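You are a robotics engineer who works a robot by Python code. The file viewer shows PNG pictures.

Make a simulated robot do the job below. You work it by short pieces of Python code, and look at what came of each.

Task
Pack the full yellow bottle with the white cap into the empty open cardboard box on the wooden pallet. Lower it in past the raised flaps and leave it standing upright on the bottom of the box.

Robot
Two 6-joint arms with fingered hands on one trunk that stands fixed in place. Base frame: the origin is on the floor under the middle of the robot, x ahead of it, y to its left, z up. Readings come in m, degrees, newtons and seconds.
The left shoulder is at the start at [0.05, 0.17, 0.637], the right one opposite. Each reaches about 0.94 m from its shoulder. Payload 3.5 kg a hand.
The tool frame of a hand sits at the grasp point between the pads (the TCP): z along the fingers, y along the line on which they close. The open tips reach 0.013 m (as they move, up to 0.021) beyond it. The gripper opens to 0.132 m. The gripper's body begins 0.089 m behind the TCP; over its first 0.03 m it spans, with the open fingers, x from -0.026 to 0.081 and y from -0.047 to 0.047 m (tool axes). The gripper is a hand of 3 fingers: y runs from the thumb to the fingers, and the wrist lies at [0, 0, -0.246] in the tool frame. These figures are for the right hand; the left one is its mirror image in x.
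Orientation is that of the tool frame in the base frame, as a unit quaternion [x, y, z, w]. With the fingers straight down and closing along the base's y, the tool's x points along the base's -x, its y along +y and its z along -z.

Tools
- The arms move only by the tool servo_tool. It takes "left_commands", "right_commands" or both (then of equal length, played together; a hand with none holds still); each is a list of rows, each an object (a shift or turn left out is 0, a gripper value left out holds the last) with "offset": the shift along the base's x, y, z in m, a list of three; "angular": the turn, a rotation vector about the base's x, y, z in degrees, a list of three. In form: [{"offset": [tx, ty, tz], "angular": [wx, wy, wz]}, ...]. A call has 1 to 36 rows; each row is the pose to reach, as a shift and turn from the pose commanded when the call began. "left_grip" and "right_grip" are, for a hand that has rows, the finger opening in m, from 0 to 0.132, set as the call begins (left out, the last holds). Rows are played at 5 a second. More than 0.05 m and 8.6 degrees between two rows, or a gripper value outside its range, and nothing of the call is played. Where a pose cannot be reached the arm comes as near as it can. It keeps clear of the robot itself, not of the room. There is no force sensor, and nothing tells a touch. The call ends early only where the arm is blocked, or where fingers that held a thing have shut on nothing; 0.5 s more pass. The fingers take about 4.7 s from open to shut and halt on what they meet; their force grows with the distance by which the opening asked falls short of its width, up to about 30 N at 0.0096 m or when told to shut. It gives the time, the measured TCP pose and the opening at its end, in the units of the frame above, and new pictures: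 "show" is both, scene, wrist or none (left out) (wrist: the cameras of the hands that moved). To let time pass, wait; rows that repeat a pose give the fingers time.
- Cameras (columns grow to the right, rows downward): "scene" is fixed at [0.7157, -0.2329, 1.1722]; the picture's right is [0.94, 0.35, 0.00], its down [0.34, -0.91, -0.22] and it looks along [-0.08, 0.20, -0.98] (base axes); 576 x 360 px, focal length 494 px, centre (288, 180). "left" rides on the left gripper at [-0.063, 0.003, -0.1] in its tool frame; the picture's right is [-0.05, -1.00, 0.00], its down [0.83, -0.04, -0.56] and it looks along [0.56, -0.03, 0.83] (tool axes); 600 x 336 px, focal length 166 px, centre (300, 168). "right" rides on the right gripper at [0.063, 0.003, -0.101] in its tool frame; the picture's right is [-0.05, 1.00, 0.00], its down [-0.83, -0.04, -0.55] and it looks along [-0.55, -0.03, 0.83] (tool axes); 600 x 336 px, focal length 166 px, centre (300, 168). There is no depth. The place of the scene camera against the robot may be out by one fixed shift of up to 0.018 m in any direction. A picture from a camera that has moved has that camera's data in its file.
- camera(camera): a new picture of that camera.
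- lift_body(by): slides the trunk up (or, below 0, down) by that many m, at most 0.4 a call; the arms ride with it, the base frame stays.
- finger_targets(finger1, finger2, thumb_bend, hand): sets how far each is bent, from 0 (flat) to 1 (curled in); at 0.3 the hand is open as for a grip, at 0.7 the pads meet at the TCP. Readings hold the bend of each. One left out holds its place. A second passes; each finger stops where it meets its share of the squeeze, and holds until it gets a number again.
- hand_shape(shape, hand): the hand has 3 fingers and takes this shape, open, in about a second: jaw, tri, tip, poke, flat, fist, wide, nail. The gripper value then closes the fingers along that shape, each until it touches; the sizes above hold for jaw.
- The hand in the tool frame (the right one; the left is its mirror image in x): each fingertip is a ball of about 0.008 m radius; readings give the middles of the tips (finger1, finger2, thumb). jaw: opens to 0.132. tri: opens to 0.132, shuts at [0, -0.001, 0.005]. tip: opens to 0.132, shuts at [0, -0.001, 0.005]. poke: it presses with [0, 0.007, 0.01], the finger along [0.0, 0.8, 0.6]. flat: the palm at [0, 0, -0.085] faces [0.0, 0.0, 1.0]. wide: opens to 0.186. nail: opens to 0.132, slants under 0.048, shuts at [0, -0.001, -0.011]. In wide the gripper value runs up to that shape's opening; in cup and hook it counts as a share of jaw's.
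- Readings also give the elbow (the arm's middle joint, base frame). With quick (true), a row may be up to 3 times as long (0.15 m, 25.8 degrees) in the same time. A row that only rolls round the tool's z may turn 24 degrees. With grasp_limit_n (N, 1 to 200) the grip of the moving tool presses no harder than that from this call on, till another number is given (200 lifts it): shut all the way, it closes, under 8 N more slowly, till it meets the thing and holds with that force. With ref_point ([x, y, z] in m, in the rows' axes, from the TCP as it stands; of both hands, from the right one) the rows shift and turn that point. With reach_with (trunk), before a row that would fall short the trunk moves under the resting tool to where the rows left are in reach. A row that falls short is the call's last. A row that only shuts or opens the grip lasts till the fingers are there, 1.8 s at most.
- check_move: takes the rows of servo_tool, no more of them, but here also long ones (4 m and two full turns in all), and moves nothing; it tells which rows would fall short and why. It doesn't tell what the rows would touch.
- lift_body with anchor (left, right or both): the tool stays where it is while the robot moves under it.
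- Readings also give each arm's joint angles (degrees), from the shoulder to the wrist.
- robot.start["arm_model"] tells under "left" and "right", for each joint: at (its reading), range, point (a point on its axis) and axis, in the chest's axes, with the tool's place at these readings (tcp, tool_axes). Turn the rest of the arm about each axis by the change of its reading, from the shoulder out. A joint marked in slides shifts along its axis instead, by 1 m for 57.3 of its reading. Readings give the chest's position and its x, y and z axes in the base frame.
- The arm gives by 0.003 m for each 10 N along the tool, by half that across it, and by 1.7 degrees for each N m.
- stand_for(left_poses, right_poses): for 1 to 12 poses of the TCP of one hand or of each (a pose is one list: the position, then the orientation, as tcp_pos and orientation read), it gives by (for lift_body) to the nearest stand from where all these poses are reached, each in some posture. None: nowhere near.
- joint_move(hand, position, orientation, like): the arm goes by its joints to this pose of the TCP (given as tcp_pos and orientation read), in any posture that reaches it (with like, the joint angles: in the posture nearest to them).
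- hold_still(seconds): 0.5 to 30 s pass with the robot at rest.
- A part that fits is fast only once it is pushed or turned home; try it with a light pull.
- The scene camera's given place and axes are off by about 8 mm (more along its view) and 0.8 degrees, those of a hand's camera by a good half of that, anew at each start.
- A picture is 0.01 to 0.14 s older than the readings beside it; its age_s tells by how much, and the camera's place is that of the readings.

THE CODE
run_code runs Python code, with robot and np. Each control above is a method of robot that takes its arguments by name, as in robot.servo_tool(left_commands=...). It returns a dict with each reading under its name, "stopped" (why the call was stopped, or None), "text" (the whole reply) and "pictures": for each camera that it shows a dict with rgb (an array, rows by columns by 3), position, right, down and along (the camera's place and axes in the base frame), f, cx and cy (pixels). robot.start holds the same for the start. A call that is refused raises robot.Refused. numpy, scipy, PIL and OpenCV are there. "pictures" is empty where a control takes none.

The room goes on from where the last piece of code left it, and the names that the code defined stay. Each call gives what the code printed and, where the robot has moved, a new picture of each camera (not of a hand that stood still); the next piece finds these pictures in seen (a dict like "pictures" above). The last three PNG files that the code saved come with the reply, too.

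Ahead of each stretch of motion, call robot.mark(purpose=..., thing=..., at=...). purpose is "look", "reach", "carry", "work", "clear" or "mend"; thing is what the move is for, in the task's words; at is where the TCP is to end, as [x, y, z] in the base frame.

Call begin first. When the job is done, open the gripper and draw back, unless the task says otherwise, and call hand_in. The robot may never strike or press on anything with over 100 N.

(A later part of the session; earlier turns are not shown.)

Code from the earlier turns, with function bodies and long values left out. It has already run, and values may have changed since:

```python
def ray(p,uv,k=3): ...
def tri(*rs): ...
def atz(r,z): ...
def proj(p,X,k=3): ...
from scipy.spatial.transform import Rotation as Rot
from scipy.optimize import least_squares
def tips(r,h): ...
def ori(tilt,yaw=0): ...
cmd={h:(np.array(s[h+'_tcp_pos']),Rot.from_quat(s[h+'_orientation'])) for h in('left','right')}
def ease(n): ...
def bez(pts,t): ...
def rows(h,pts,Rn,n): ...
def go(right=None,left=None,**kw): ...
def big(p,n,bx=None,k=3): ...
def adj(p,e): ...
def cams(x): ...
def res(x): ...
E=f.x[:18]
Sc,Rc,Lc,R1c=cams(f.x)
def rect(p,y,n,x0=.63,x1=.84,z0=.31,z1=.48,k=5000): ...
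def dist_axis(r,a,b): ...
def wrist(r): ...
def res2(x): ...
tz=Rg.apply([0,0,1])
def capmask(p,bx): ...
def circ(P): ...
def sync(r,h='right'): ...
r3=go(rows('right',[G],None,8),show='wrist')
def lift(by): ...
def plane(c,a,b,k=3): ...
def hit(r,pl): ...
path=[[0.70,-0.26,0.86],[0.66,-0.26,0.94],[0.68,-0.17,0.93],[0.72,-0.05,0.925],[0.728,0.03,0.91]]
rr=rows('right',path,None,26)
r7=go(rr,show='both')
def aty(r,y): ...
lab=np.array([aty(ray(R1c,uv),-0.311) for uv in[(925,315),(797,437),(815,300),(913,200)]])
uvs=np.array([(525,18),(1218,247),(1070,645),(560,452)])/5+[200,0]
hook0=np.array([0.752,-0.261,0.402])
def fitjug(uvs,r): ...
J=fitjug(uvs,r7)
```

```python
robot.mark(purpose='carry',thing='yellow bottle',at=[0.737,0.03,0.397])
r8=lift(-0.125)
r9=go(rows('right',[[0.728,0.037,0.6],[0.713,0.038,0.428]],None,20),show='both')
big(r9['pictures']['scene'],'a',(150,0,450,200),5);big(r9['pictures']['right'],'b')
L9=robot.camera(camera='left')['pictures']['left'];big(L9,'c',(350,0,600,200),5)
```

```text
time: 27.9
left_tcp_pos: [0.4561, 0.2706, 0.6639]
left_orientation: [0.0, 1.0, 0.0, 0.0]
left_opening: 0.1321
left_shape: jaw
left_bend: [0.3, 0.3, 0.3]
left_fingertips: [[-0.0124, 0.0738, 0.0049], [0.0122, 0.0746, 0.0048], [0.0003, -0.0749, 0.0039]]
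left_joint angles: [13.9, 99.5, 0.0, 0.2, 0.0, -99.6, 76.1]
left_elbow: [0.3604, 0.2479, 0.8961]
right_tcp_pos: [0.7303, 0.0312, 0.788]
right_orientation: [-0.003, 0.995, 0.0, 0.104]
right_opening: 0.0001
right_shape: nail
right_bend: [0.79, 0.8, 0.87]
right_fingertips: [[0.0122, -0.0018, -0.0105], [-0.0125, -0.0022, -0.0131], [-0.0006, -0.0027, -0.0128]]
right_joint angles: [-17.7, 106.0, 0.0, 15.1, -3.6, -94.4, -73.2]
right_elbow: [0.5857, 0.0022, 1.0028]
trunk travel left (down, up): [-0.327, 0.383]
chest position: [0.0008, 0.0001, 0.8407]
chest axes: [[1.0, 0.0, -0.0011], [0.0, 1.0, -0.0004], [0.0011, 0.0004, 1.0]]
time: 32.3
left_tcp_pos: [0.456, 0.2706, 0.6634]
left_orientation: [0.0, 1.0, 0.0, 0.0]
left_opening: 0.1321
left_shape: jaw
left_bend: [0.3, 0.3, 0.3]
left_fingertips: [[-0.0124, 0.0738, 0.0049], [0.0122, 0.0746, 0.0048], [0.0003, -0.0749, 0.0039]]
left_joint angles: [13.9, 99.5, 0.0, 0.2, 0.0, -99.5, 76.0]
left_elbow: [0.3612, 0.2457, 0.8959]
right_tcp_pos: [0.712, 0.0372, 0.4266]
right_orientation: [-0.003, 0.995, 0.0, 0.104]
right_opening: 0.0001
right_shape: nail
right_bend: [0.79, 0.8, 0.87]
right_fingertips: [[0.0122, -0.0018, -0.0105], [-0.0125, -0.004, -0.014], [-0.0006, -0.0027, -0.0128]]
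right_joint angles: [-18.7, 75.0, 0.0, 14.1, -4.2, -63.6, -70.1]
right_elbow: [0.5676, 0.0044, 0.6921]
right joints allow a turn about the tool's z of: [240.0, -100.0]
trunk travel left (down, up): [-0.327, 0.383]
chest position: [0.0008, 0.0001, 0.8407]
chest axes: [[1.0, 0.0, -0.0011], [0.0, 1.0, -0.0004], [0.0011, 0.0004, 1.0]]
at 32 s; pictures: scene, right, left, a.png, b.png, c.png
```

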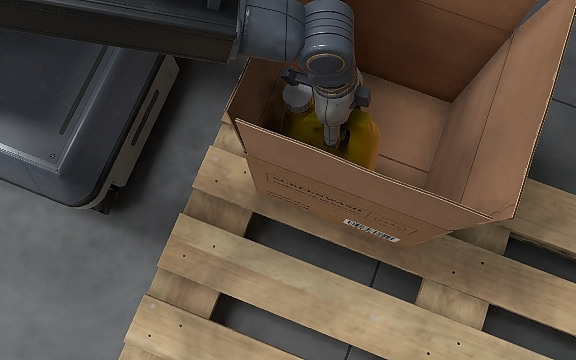

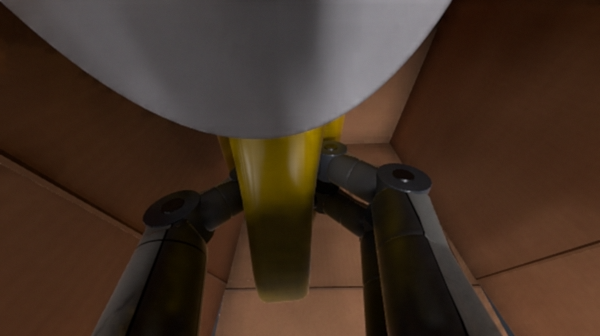

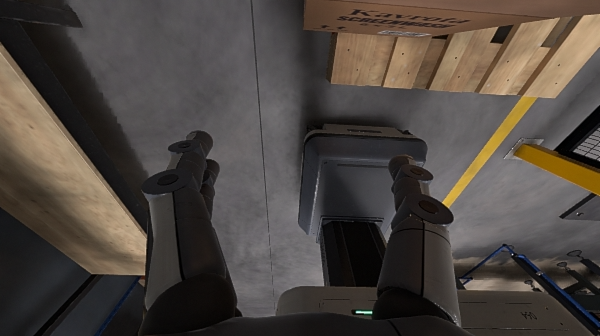

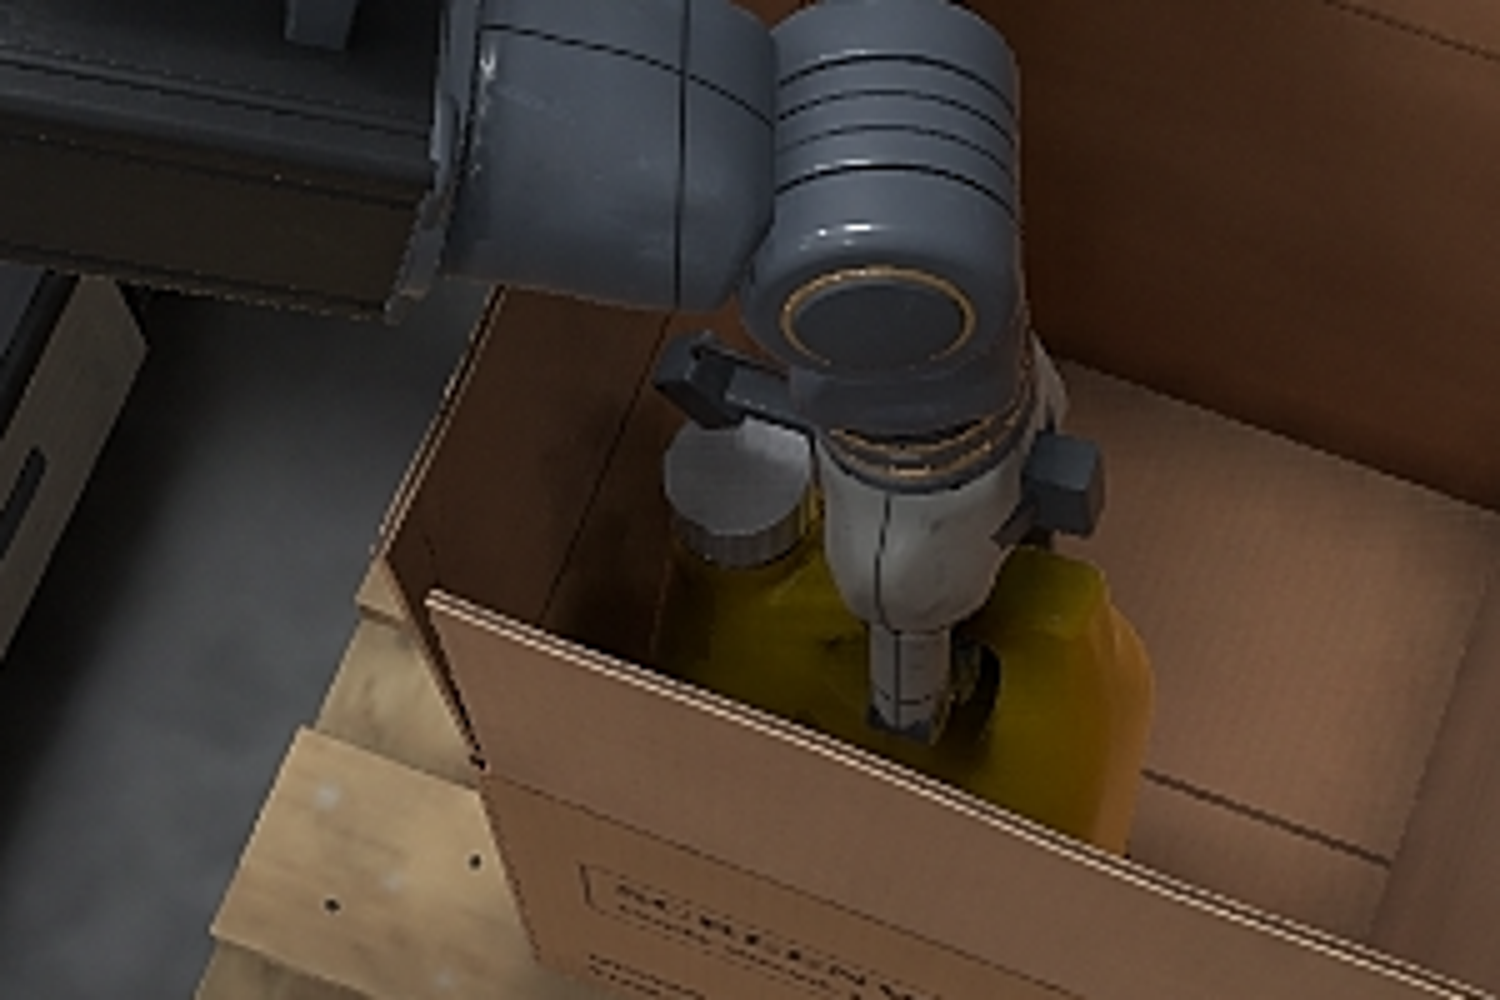

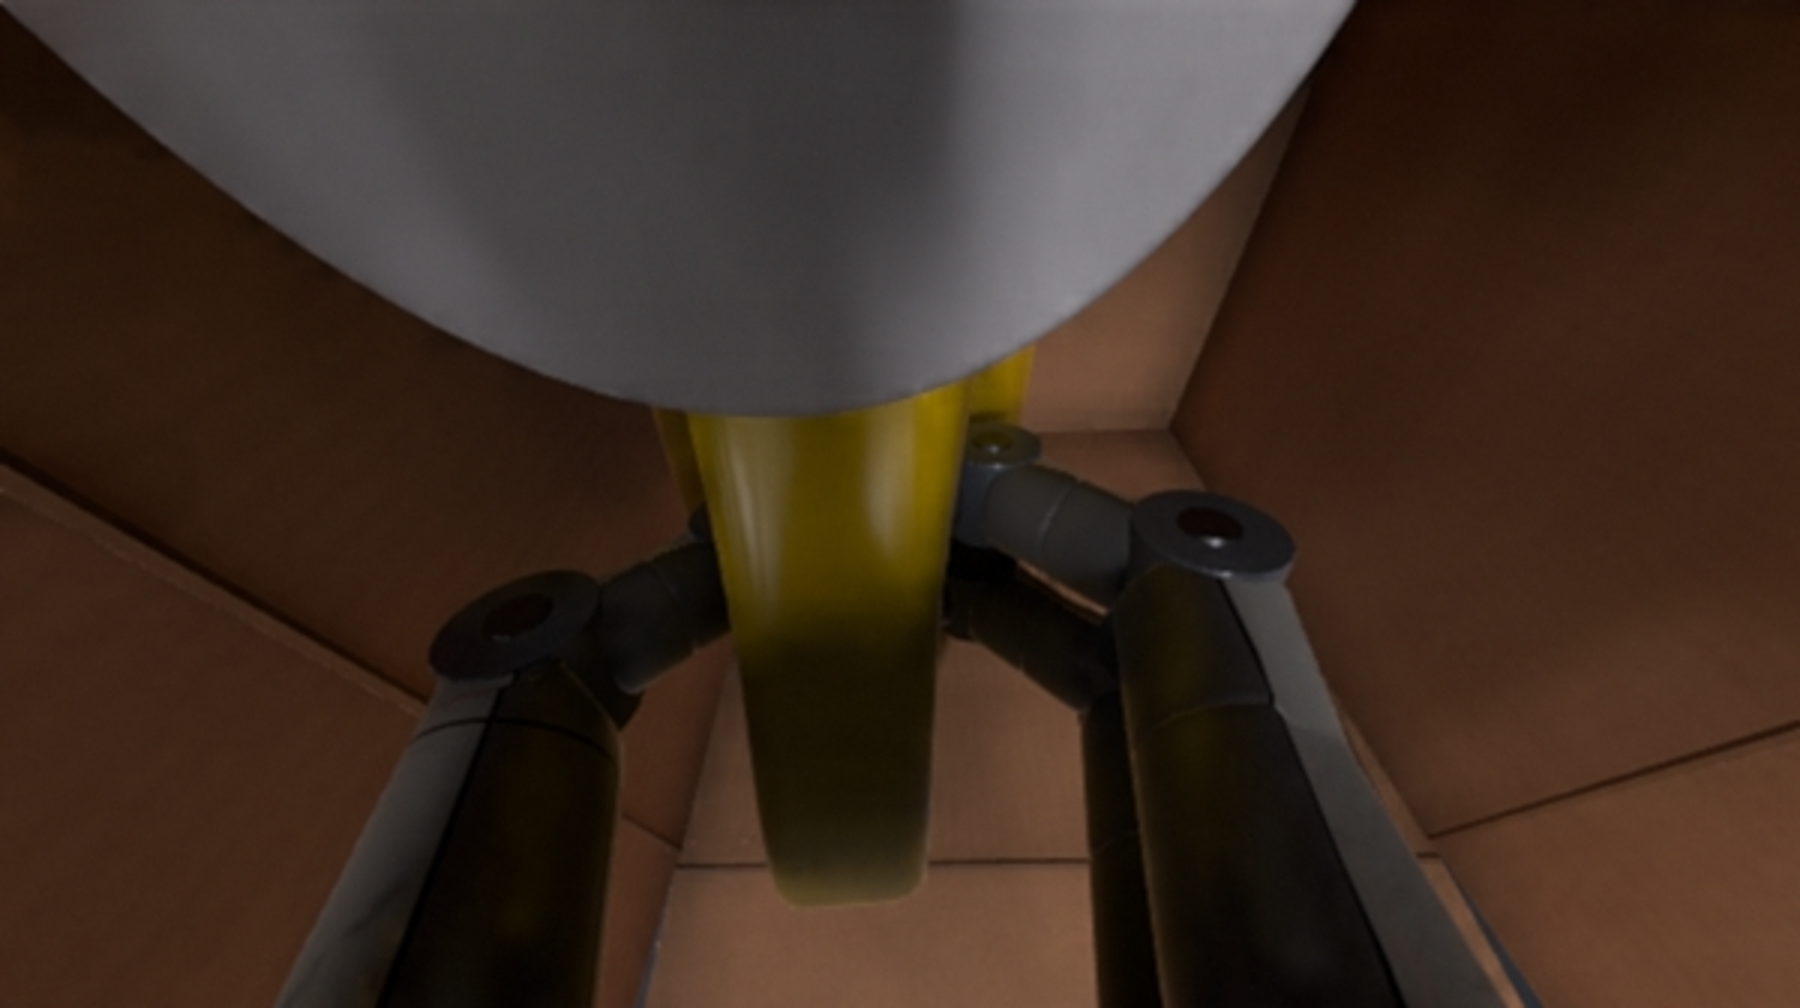

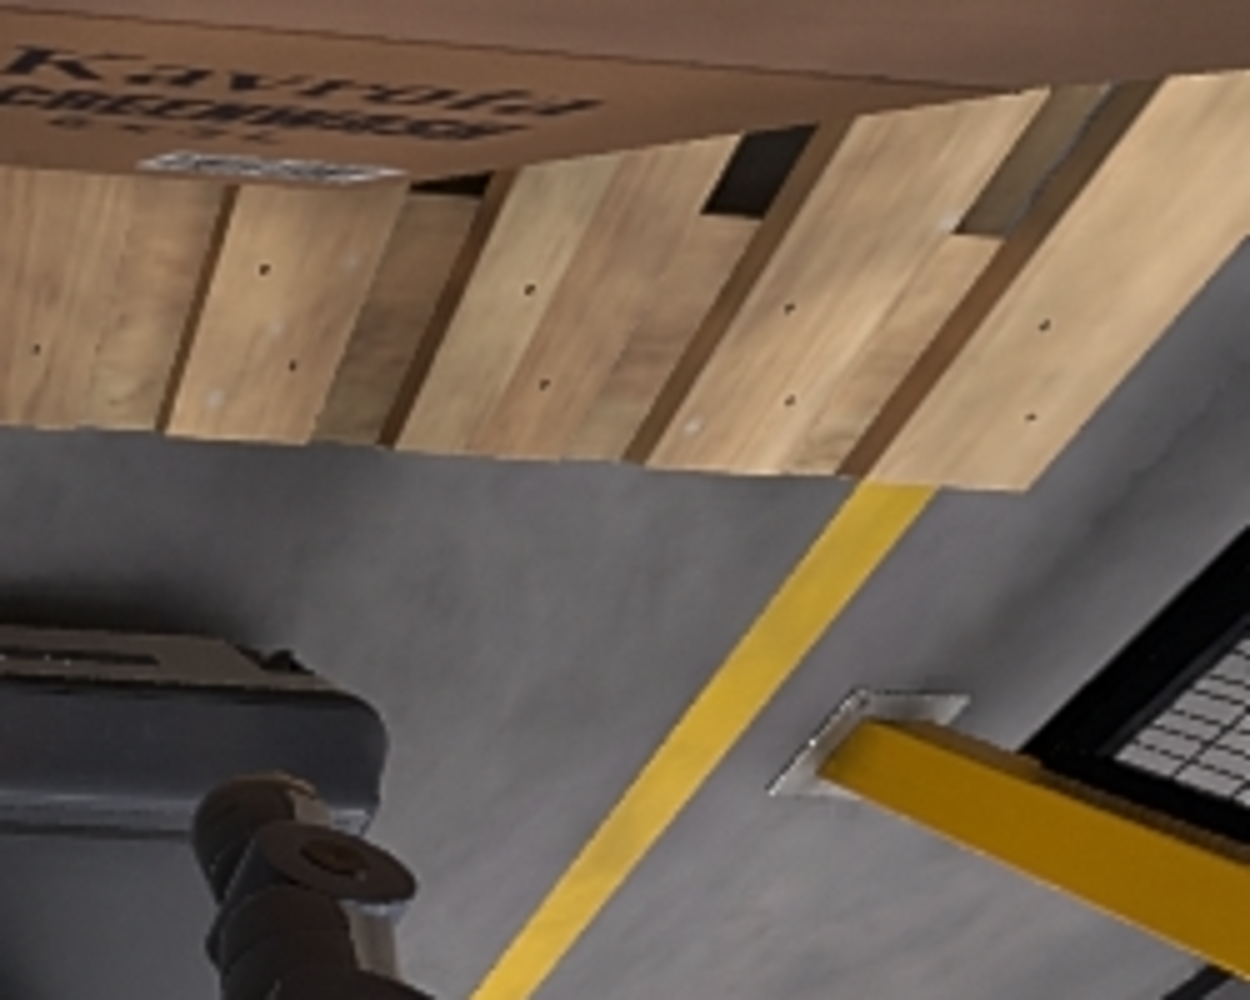

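```python
R9c=adj(r9['pictures']['right'],E[6:12])
print('floor corner',tri(ray(R9c,(1170,428)),ray(Sc,(1357,308))))
w=wrist(r9);el=np.array(r9['right_elbow']);u=(w-el)/np.linalg.norm(w-el);lat=np.cross([0,0,1],u);lat/=np.linalg.norm(lat);up=np.cross(u,lat)
for uv,a in[((390,322),.035),((200,297),.035),((425,293),.035),((500,285),.028),((680,310),.028),((430,190),.035)]:
    o,d=ray(Sc,(150+uv[0]/5,uv[1]/5),1);t=(-a-(o-w)@lat)/(d@lat);q=o+t*d-w;print(uv,round(q@u,4),round(q@up,4))
sh=np.array([0.0505,-0.170,0.8415])
for T in[(0.712,0.037,0.4266),(0.713,0.037,0.409),(0.725,0.034,0.403),(0.737,0.03,0.397),(0.737,0.03,0.393)]:
    w=np.array(T)-.246*tz;u=(w-sh)/np.linalg.norm(w-sh);lat=np.cross([0,0,1],u);lat/=np.linalg.norm(lat);up=np.cross(u,lat)
    out=[]
    for a in(-.035,0,.035):
        y=w[1]+(a-(0.576-w[0])*lat[0])/lat[1];q=np.array([.576,y,.627])-w;out.append((round(float(q@u),3),round(float(q@up),3)))
    print(T,round(np.linalg.norm(w-sh),4),out)
```

```text
floor corner (array([0.914 , 0.2718, 0.1485]), [0.0027, 0.0027])
(390, 322) -0.1057 -0.0248
(200, 297) -0.1474 -0.025
(425, 293) -0.1002 -0.0082
(500, 285) -0.0832 -0.0136
(680, 310) -0.0421 -0.0136
(430, 190) -0.1056 0.0373
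(0.712, 0.037, 0.4266) 0.6676 [(-0.087, -0.065), (-0.076, -0.062), (-0.065, -0.059)]
(0.713, 0.037, 0.409) 0.6734 [(-0.092, -0.051), (-0.08, -0.048), (-0.069, -0.044)]
(0.725, 0.034, 0.403) 0.6851 [(-0.105, -0.049), (-0.094, -0.046), (-0.083, -0.042)]
(0.737, 0.03, 0.397) 0.6966 [(-0.118, -0.047), (-0.107, -0.044), (-0.096, -0.041)]
(0.737, 0.03, 0.393) 0.6978 [(-0.118, -0.044), (-0.108, -0.041), (-0.097, -0.037)]
at 32 s; pictures: none, as the robot has not moved
```

```python
p=cmd['right'][0]
W=[(.713,.038,.426),(.713,.038,.421),(.713,.038,.416),(.713,.038,.411),(.713,.038,.4075),(.7135,.0375,.405),(.716,.0365,.403),(.720,.035,.4015),(.724,.0335,.400),(.728,.032,.3985),(.732,.0305,.397),(.735,.0295,.396),(.737,.029,.3955)]
rr=[{'offset':(np.array(w)-p).tolist()} for w in W]
t=robot.check_move(right_commands=rr)['text'];print(t)
if t.startswith('every'):
    r10=go(rr,show='both')
    big(r10['pictures']['scene'],'a',(150,0,450,200),5);big(r10['pictures']['right'],'b')
```

```text
every row is in reach
right fingertips at the last pose, as now bent (base frame): [[0.721, 0.027, 0.403], [0.744, 0.025, 0.411], [0.733, 0.026, 0.407]]
time: 35.4
left_tcp_pos: [0.456, 0.2706, 0.6634]
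left_orientation: [0.0, 1.0, 0.0, 0.0]
left_opening: 0.1321
left_shape: jaw
left_bend: [0.3, 0.3, 0.3]
left_fingertips: [[-0.0124, 0.0738, 0.0049], [0.0122, 0.0746, 0.0048], [0.0003, -0.0749, 0.0039]]
left_joint angles: [13.9, 99.5, 0.0, 0.2, 0.0, -99.5, 76.0]
left_elbow: [0.3612, 0.2457, 0.8959]
right_tcp_pos: [0.7353, 0.0282, 0.3948]
right_orientation: [-0.003, 0.995, 0.0, 0.104]
right_opening: 0.0001
right_shape: nail
right_bend: [0.78, 0.79, 0.85]
right_fingertips: [[0.012, -0.001, -0.0115], [-0.0125, -0.0033, -0.0116], [-0.0006, -0.0027, -0.0128]]
right_joint angles: [-17.4, 72.8, 0.0, 15.8, -4.0, -61.4, -71.4]
right_elbow: [0.5924, -0.0015, 0.6646]
right joints allow a turn about the tool's z of: [240.0, -100.0]
trunk travel left (down, up): [-0.327, 0.383]
chest position: [0.0007, 0.0001, 0.8407]
chest axes: [[1.0, 0.0, -0.001], [0.0, 1.0, -0.0004], [0.001, 0.0004, 1.0]]
at 35 s; pictures: scene, right, a.png, b.png
```

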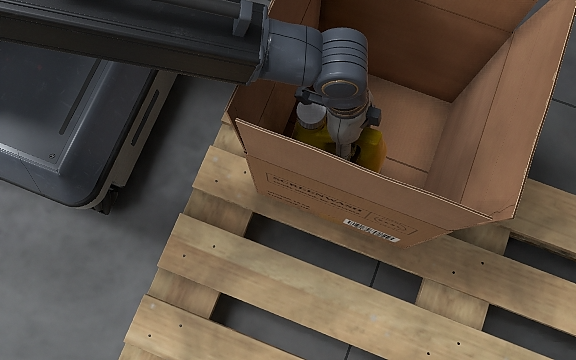

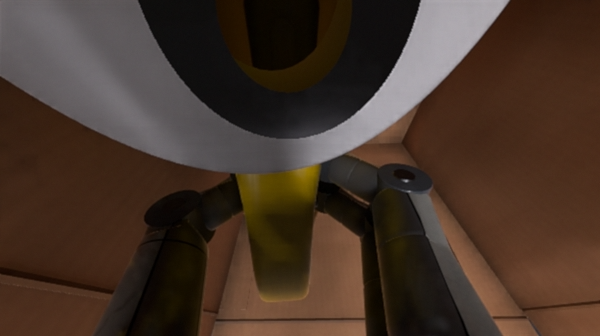

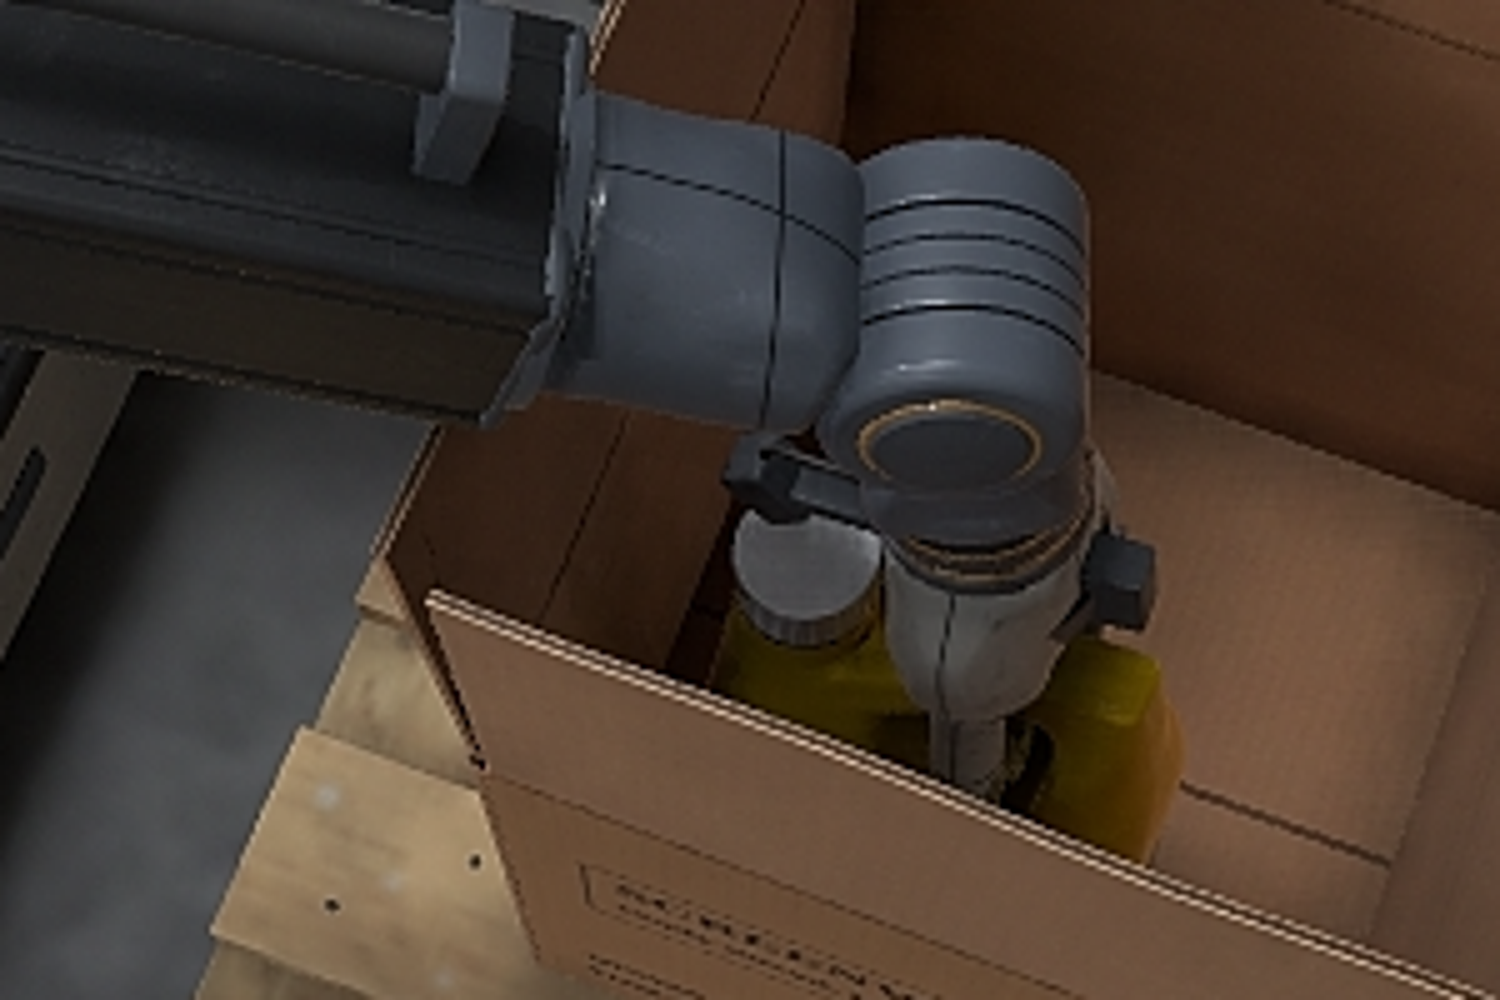

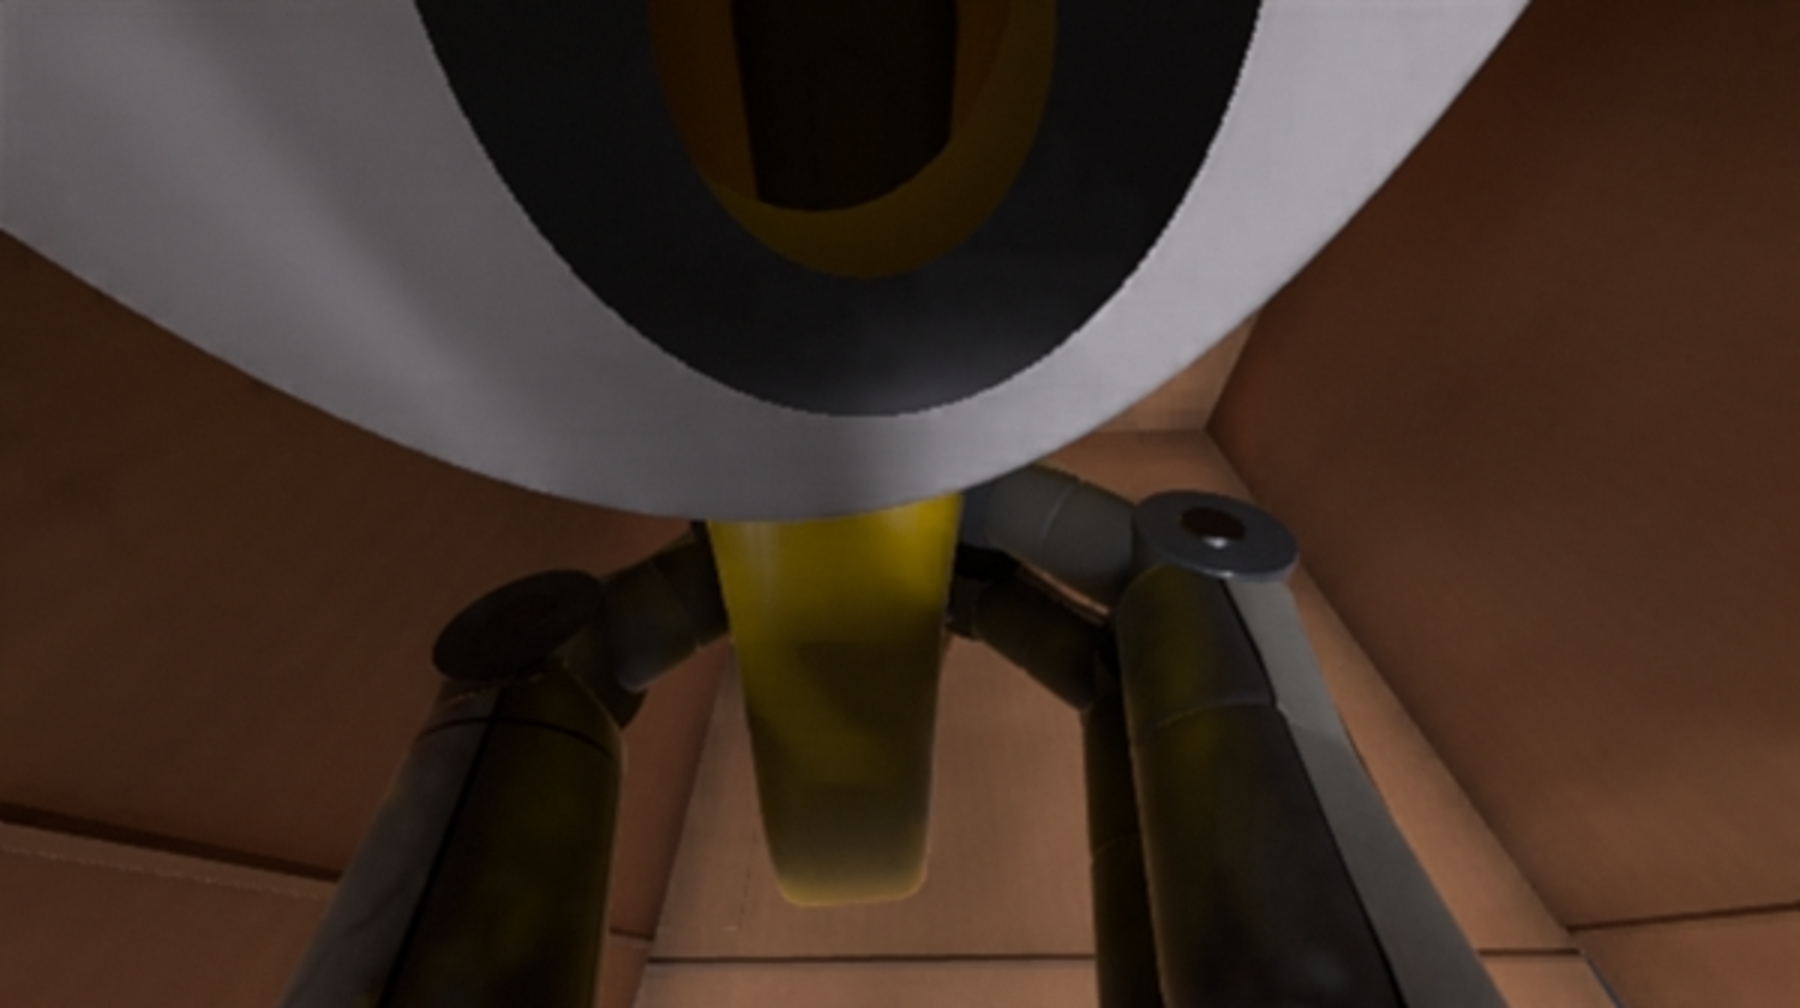

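```python
robot.mark(purpose='clear',thing='yellow bottle',at=[0.66,0.0,0.76])
r11=go([{'offset':[0,0,0]}],right_grip=0.05,show='both')
big(r11['pictures']['scene'],'a',(150,0,450,200),5);big(r11['pictures']['right'],'b')
```

```text
time: 36.9
left_tcp_pos: [0.456, 0.2706, 0.6634]
left_orientation: [0.0, 1.0, 0.0, 0.0]
left_opening: 0.1321
left_shape: jaw
left_bend: [0.3, 0.3, 0.3]
left_fingertips: [[-0.0124, 0.0738, 0.0049], [0.0122, 0.0746, 0.0048], [0.0003, -0.0749, 0.0039]]
left_joint angles: [13.9, 99.5, 0.0, 0.2, 0.0, -99.5, 76.1]
left_elbow: [0.3612, 0.2457, 0.8959]
right_tcp_pos: [0.7352, 0.0283, 0.3947]
right_orientation: [-0.003, 0.995, 0.0, 0.104]
right_opening: 0.0503
right_shape: nail
right_bend: [0.58, 0.58, 0.42]
right_fingertips: [[0.0117, 0.0328, -0.01], [-0.0121, 0.0319, -0.0088], [-0.0002, -0.0395, -0.0075]]
right_joint angles: [-17.4, 72.8, 0.0, 15.8, -4.0, -61.3, -71.4]
right_elbow: [0.5924, -0.0015, 0.6646]
right joints allow a turn about the tool's z of: [240.0, -100.0]
trunk travel left (down, up): [-0.327, 0.383]
chest position: [0.0007, 0.0001, 0.8407]
chest axes: [[1.0, 0.0, -0.001], [0.0, 1.0, -0.0004], [0.001, 0.0004, 1.0]]
at 37 s; pictures: scene, right, a.png, b.png
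```

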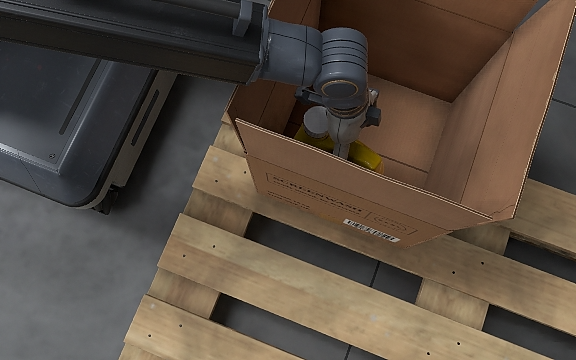

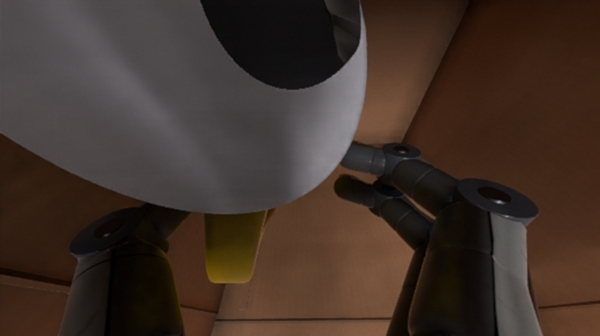

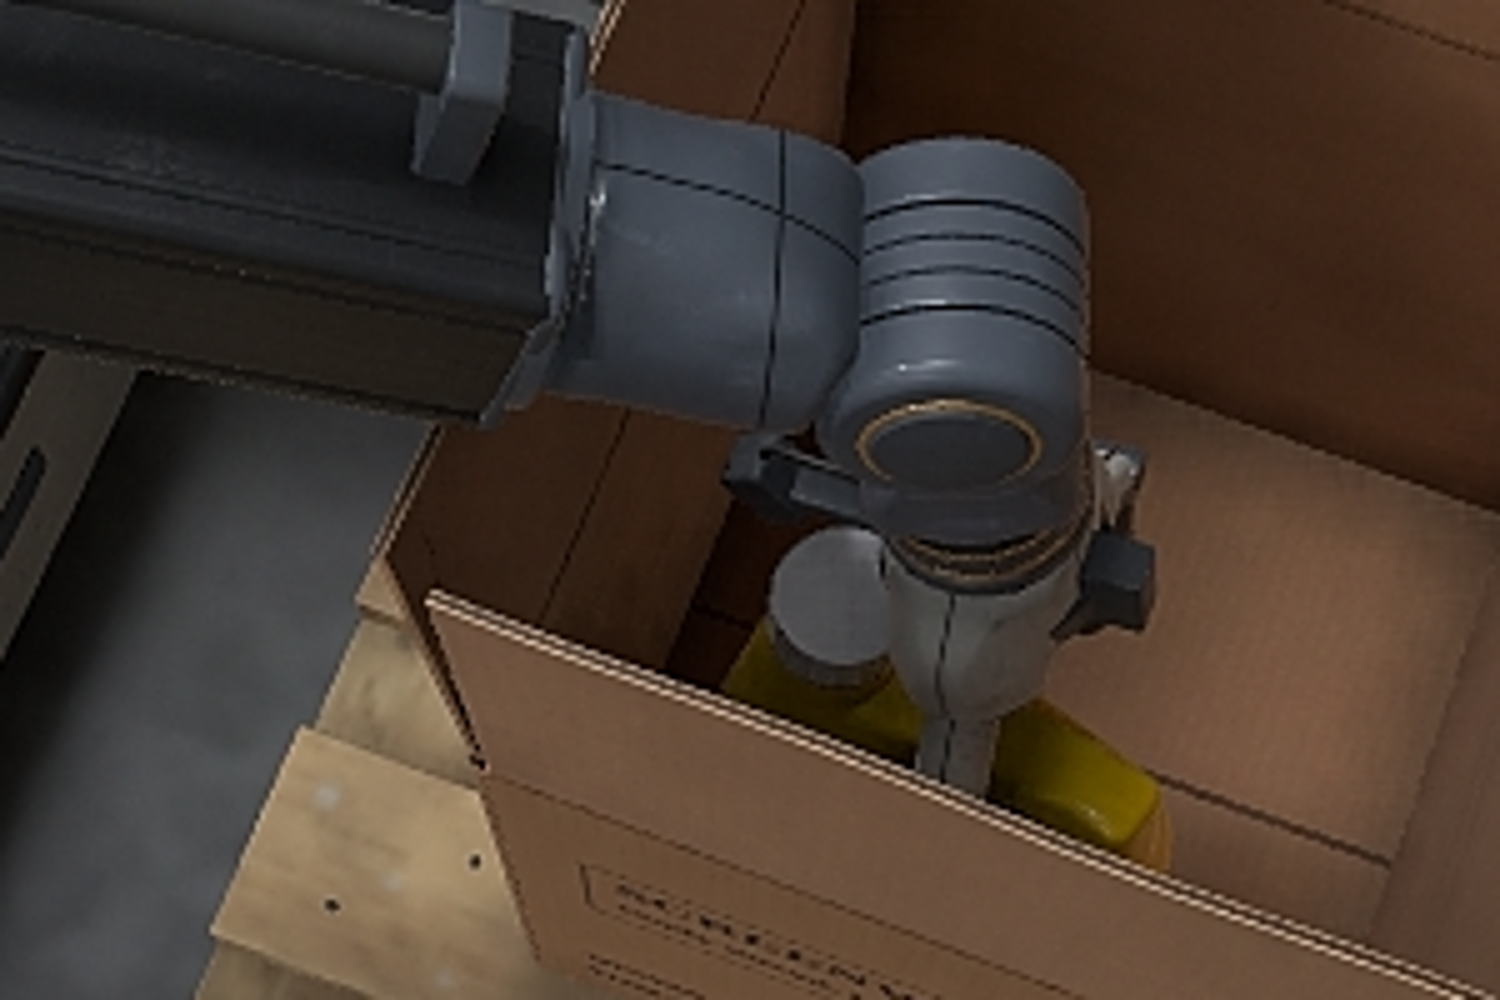

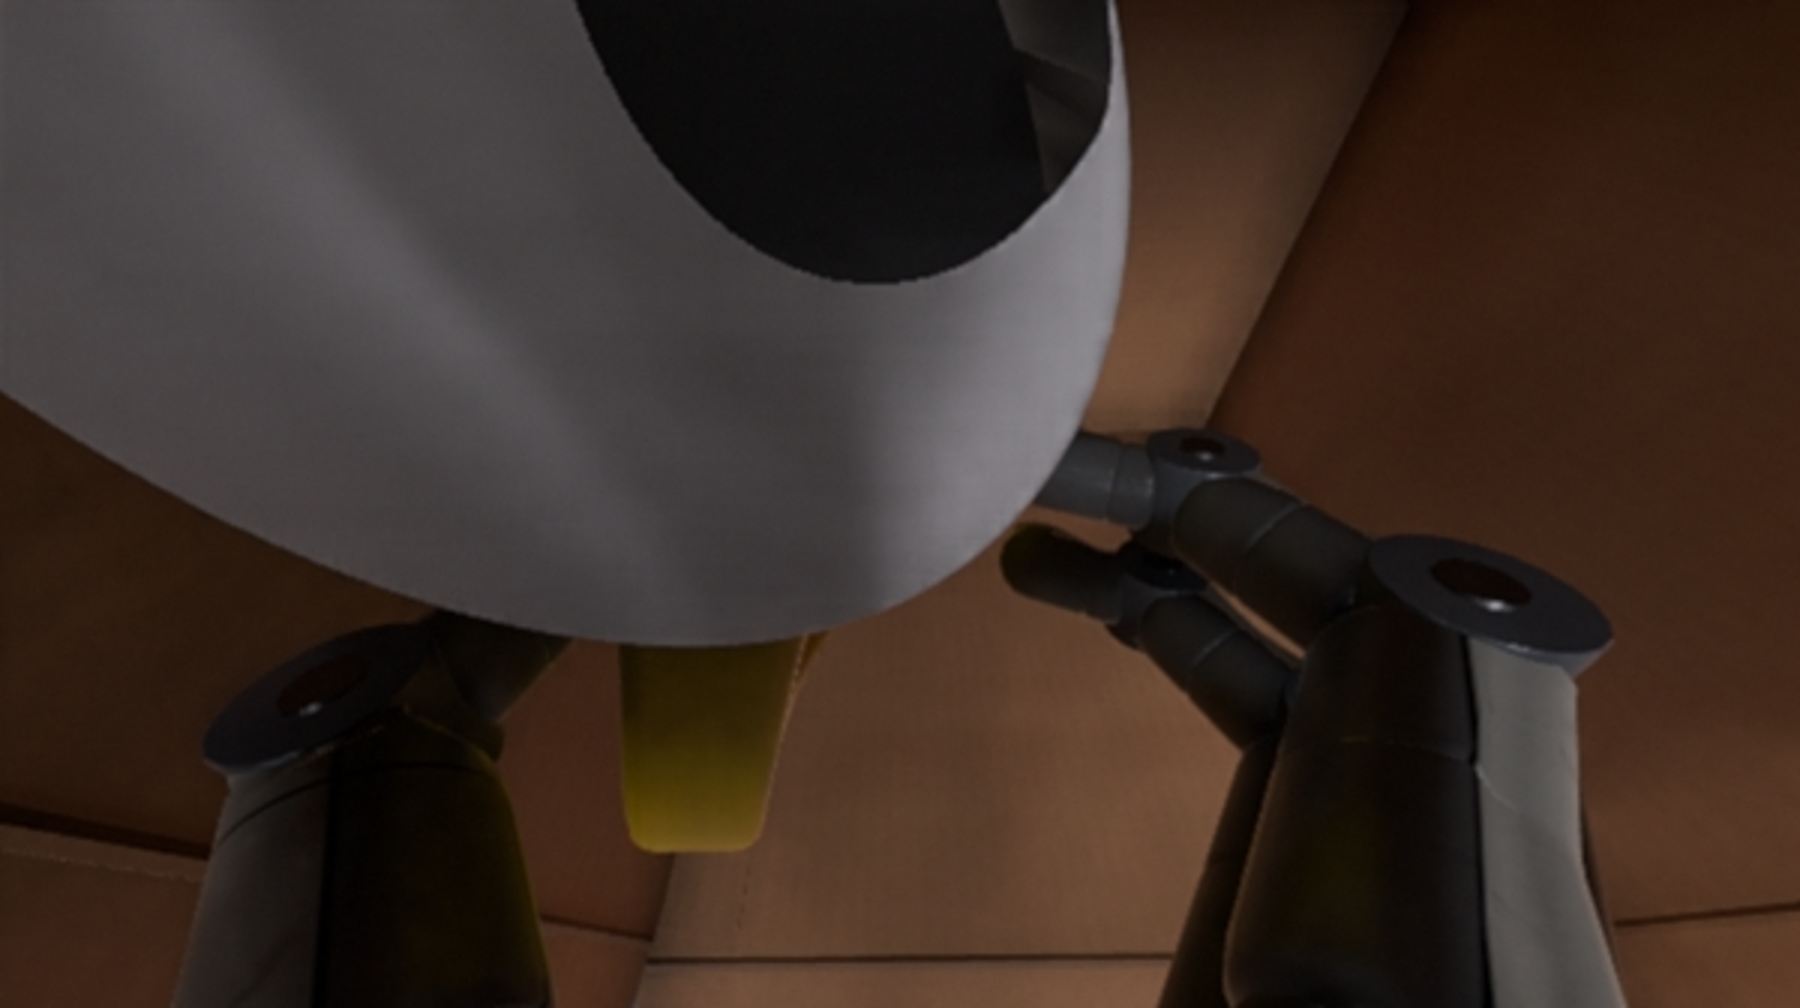

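```python
c=robot.camera(camera='right');print(c['text']);R11=c['pictures']['right'];R11c=adj(R11,E[6:12])
S11=robot.camera(camera='scene')['pictures']['scene']
def bright(p,n,bx,k,g=.55):
    q=dict(p);q['rgb']=(255*(p['rgb']/255.)**g).astype('u1');big(q,n,bx,k)
bright(S11,'a',(280,80,410,190),10);bright(R11,'b',None,3)
def sc(uv): return ray(Sc,(150+uv[0]/5,uv[1]/5),1)
print('handle end now',tri(ray(R11c,(697,850)),sc((1138,815))))
print('handle end before',tri(ray(adj(r10['pictures']['right'],E[6:12]),(852,902)),sc((1145,690))))
print('handle end at pick',tri(ray(adj(r3['pictures']['right'],E[6:12]),(892,836)),ray(Sc,(1000,977))))
e11=[(0,392),(250,533),(500,622),(700,646),(900,603),(1060,460),(1128,200)]
e3=[(0,138),(250,355),(500,495),(820,566),(1100,485),(1325,270),(1490,0)]
for z in(.444,.447,.45,.453,.456,.459):
    print(z,circ([atz(ray(R11c,uv),z) for uv in e11]),atz(sc((840,595)),z),'pick',circ([atz(ray(adj(r3['pictures']['right'],E[6:12]),uv),z) for uv in e3]))
print(tips(r11,'right'))
```

```text
taken
handle end now (array([ 0.7802, -0.0123,  0.4517]), [0.001, 0.001])
handle end before (array([0.7685, 0.0219, 0.462 ]), [0.0005, 0.0005])
handle end at pick (array([ 0.7984, -0.2605,  0.4446]), [0.0004, 0.0004])
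0.444 ([0.6757, 0.0113], 0.0372) [0.6705 0.0231 0.444 ] pick ([0.6873, -0.2603], 0.0262)
0.447 ([0.6741, 0.0138], 0.0334) [0.6707 0.0221 0.447 ] pick ([0.687, -0.2594], 0.0226)
0.45 ([0.6726, 0.0163], 0.0296) [0.6709 0.021  0.45  ] pick ([0.6866, -0.2584], 0.0192)
0.453 ([0.671, 0.0187], 0.0259) [0.6711 0.02   0.453 ] pick ([0.6861, -0.2575], 0.0157)
0.456 ([0.6694, 0.0212], 0.0221) [0.6713 0.0189 0.456 ] pick ([0.6857, -0.2566], 0.0122)
0.459 ([0.6679, 0.0237], 0.0183) [0.6715 0.0179 0.459 ] pick ([0.6853, -0.2557], 0.0087)
[array([0.7214896 , 0.06102339, 0.40204404]), array([0.74502827, 0.06026612, 0.405792  ]), array([ 0.73408041, -0.01120277,  0.40210388])]
at 37 s; pictures: a.png, b.png
```

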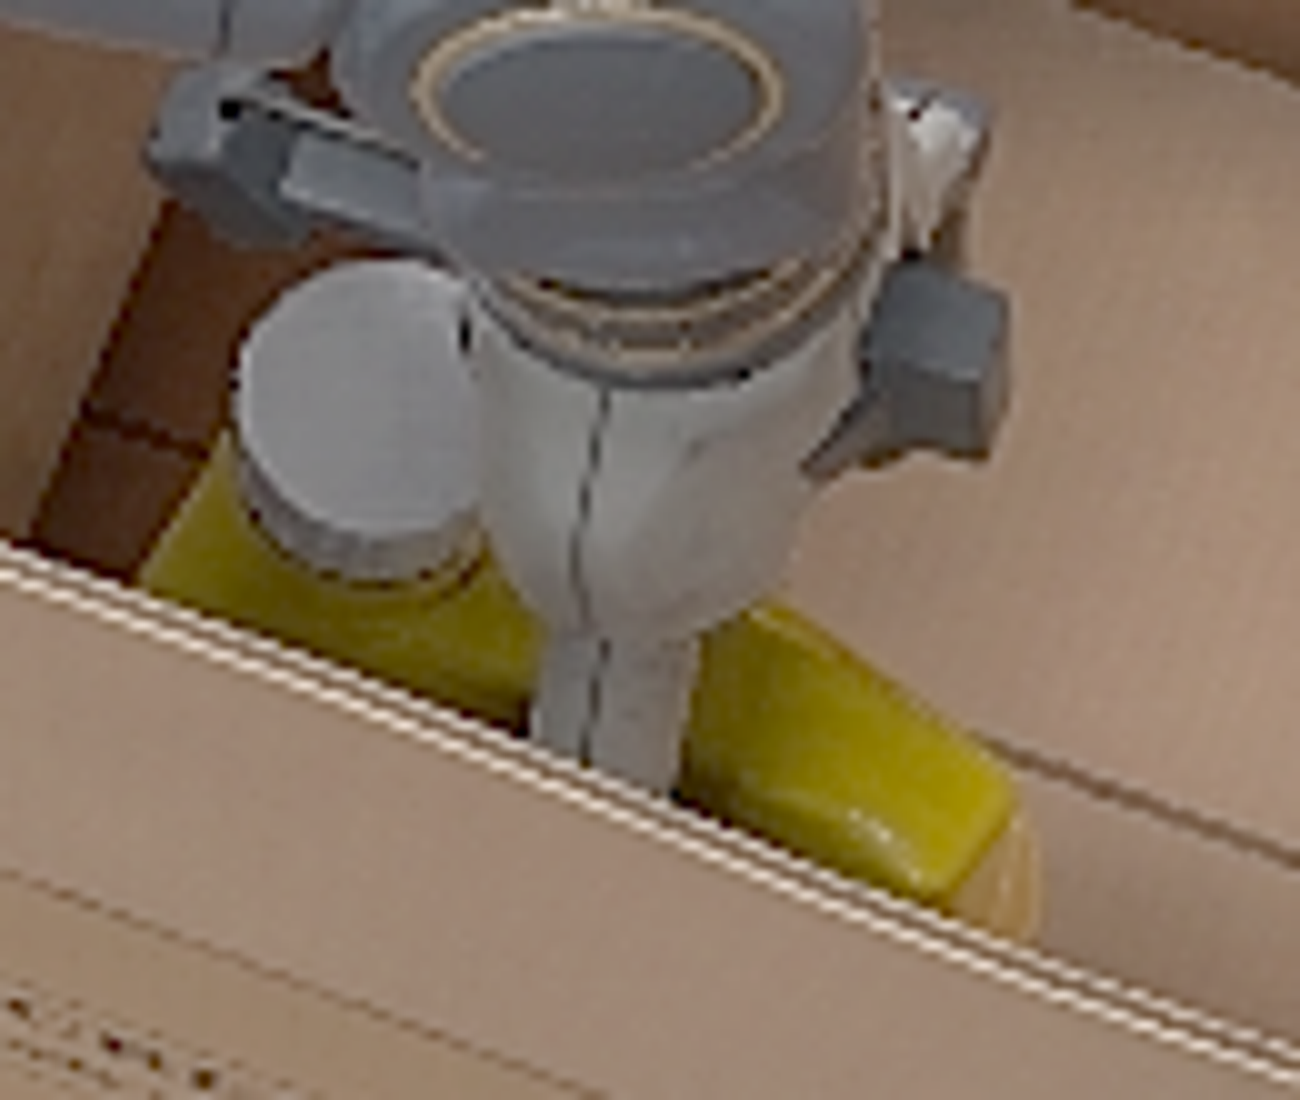

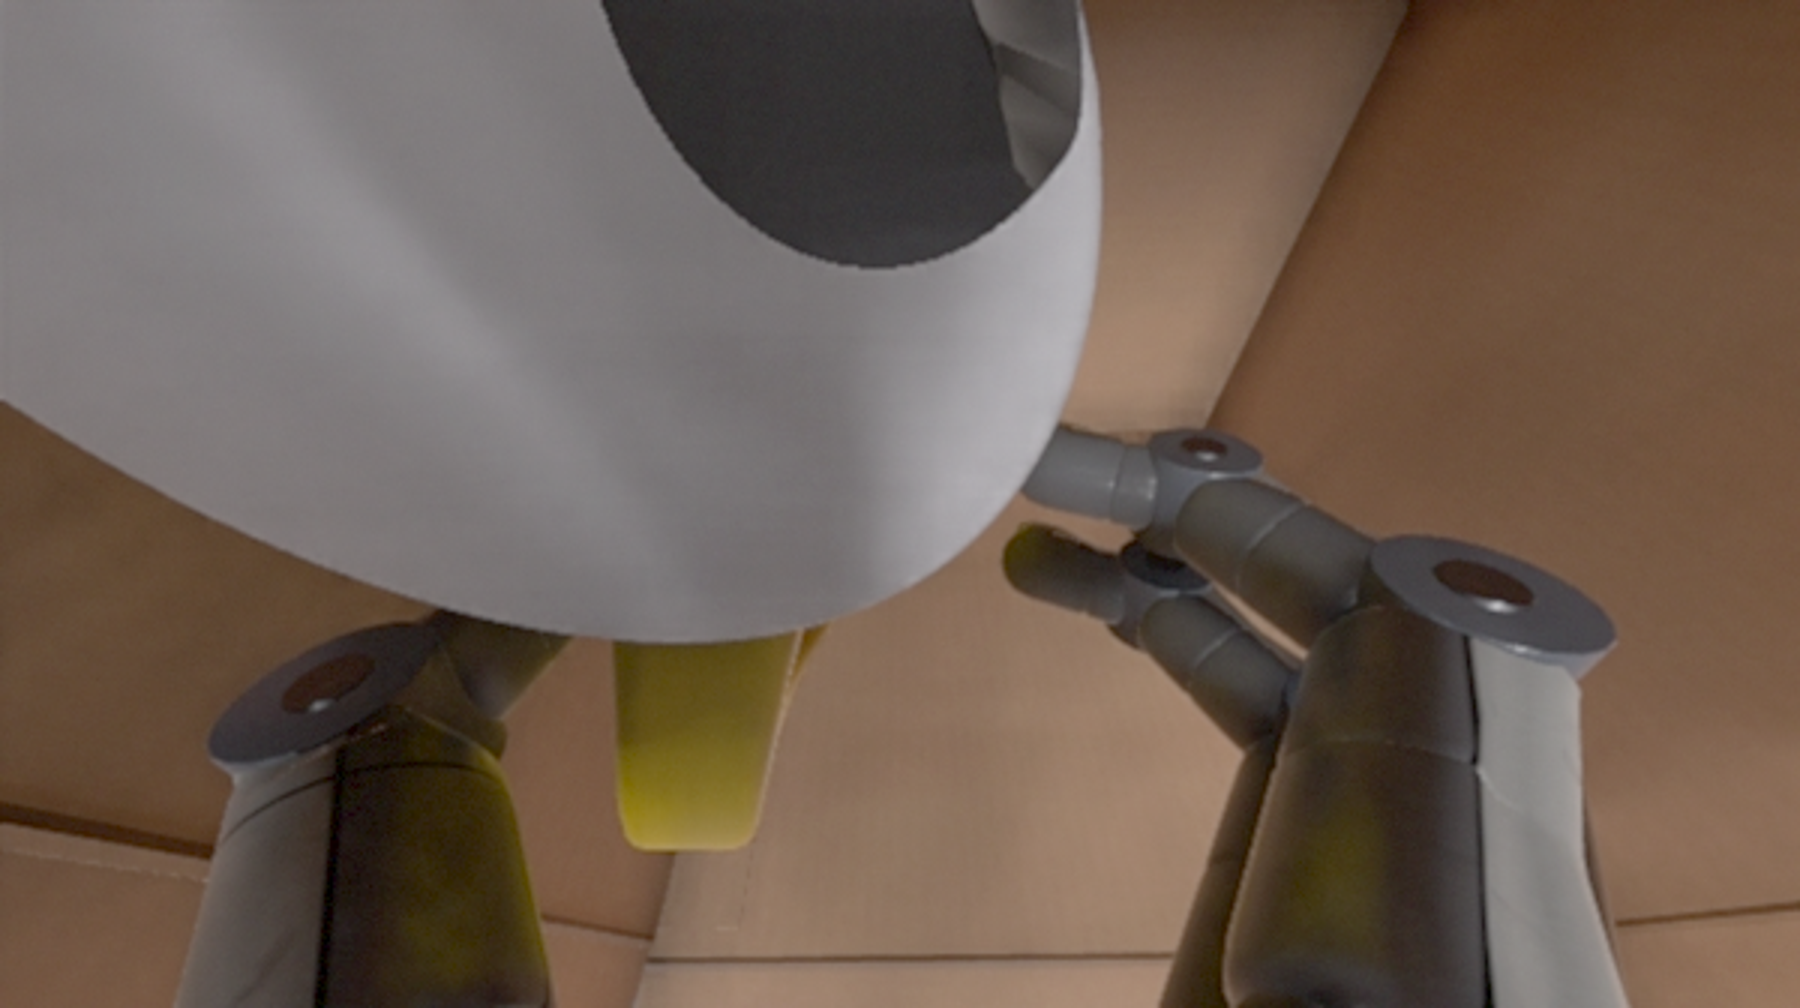

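```python
r12=go([{'offset':[0,0,0]}],right_grip=0.11,show='both')
bright(r12['pictures']['scene'],'a',(280,80,410,190),10);bright(r12['pictures']['right'],'b',None,3)
print(tips(r12,'right'))
```

```text
time: 38.1
left_tcp_pos: [0.456, 0.2706, 0.6634]
left_orientation: [0.0, 1.0, 0.0, 0.0]
left_opening: 0.1321
left_shape: jaw
left_bend: [0.3, 0.3, 0.3]
left_fingertips: [[-0.0124, 0.0738, 0.0049], [0.0122, 0.0746, 0.0048], [0.0003, -0.0749, 0.0039]]
left_joint angles: [13.9, 99.5, 0.0, 0.2, 0.0, -99.5, 76.1]
left_elbow: [0.3612, 0.2457, 0.8959]
right_tcp_pos: [0.7352, 0.0283, 0.3948]
right_orientation: [-0.003, 0.995, 0.0, 0.104]
right_opening: 0.1099
right_shape: nail
right_bend: [0.37, 0.37, 0.37]
right_fingertips: [[0.0115, 0.0636, 0.0058], [-0.0115, 0.0625, 0.0052], [-0.0002, -0.0659, 0.0042]]
right_joint angles: [-17.4, 72.8, 0.0, 15.8, -4.0, -61.4, -71.3]
right_elbow: [0.5906, -0.0018, 0.665]
right joints allow a turn about the tool's z of: [240.0, -100.0]
trunk travel left (down, up): [-0.327, 0.383]
chest position: [0.0007, 0.0001, 0.8407]
chest axes: [[1.0, 0.0, -0.001], [0.0, 1.0, -0.0004], [0.001, 0.0004, 1.0]]
[array([0.72476874, 0.09183388, 0.38670769]), array([0.74715371, 0.09087071, 0.39205144]), array([ 0.73665726, -0.037595  ,  0.39077322])]
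at 38 s; pictures: scene, right, a.png, b.png
```

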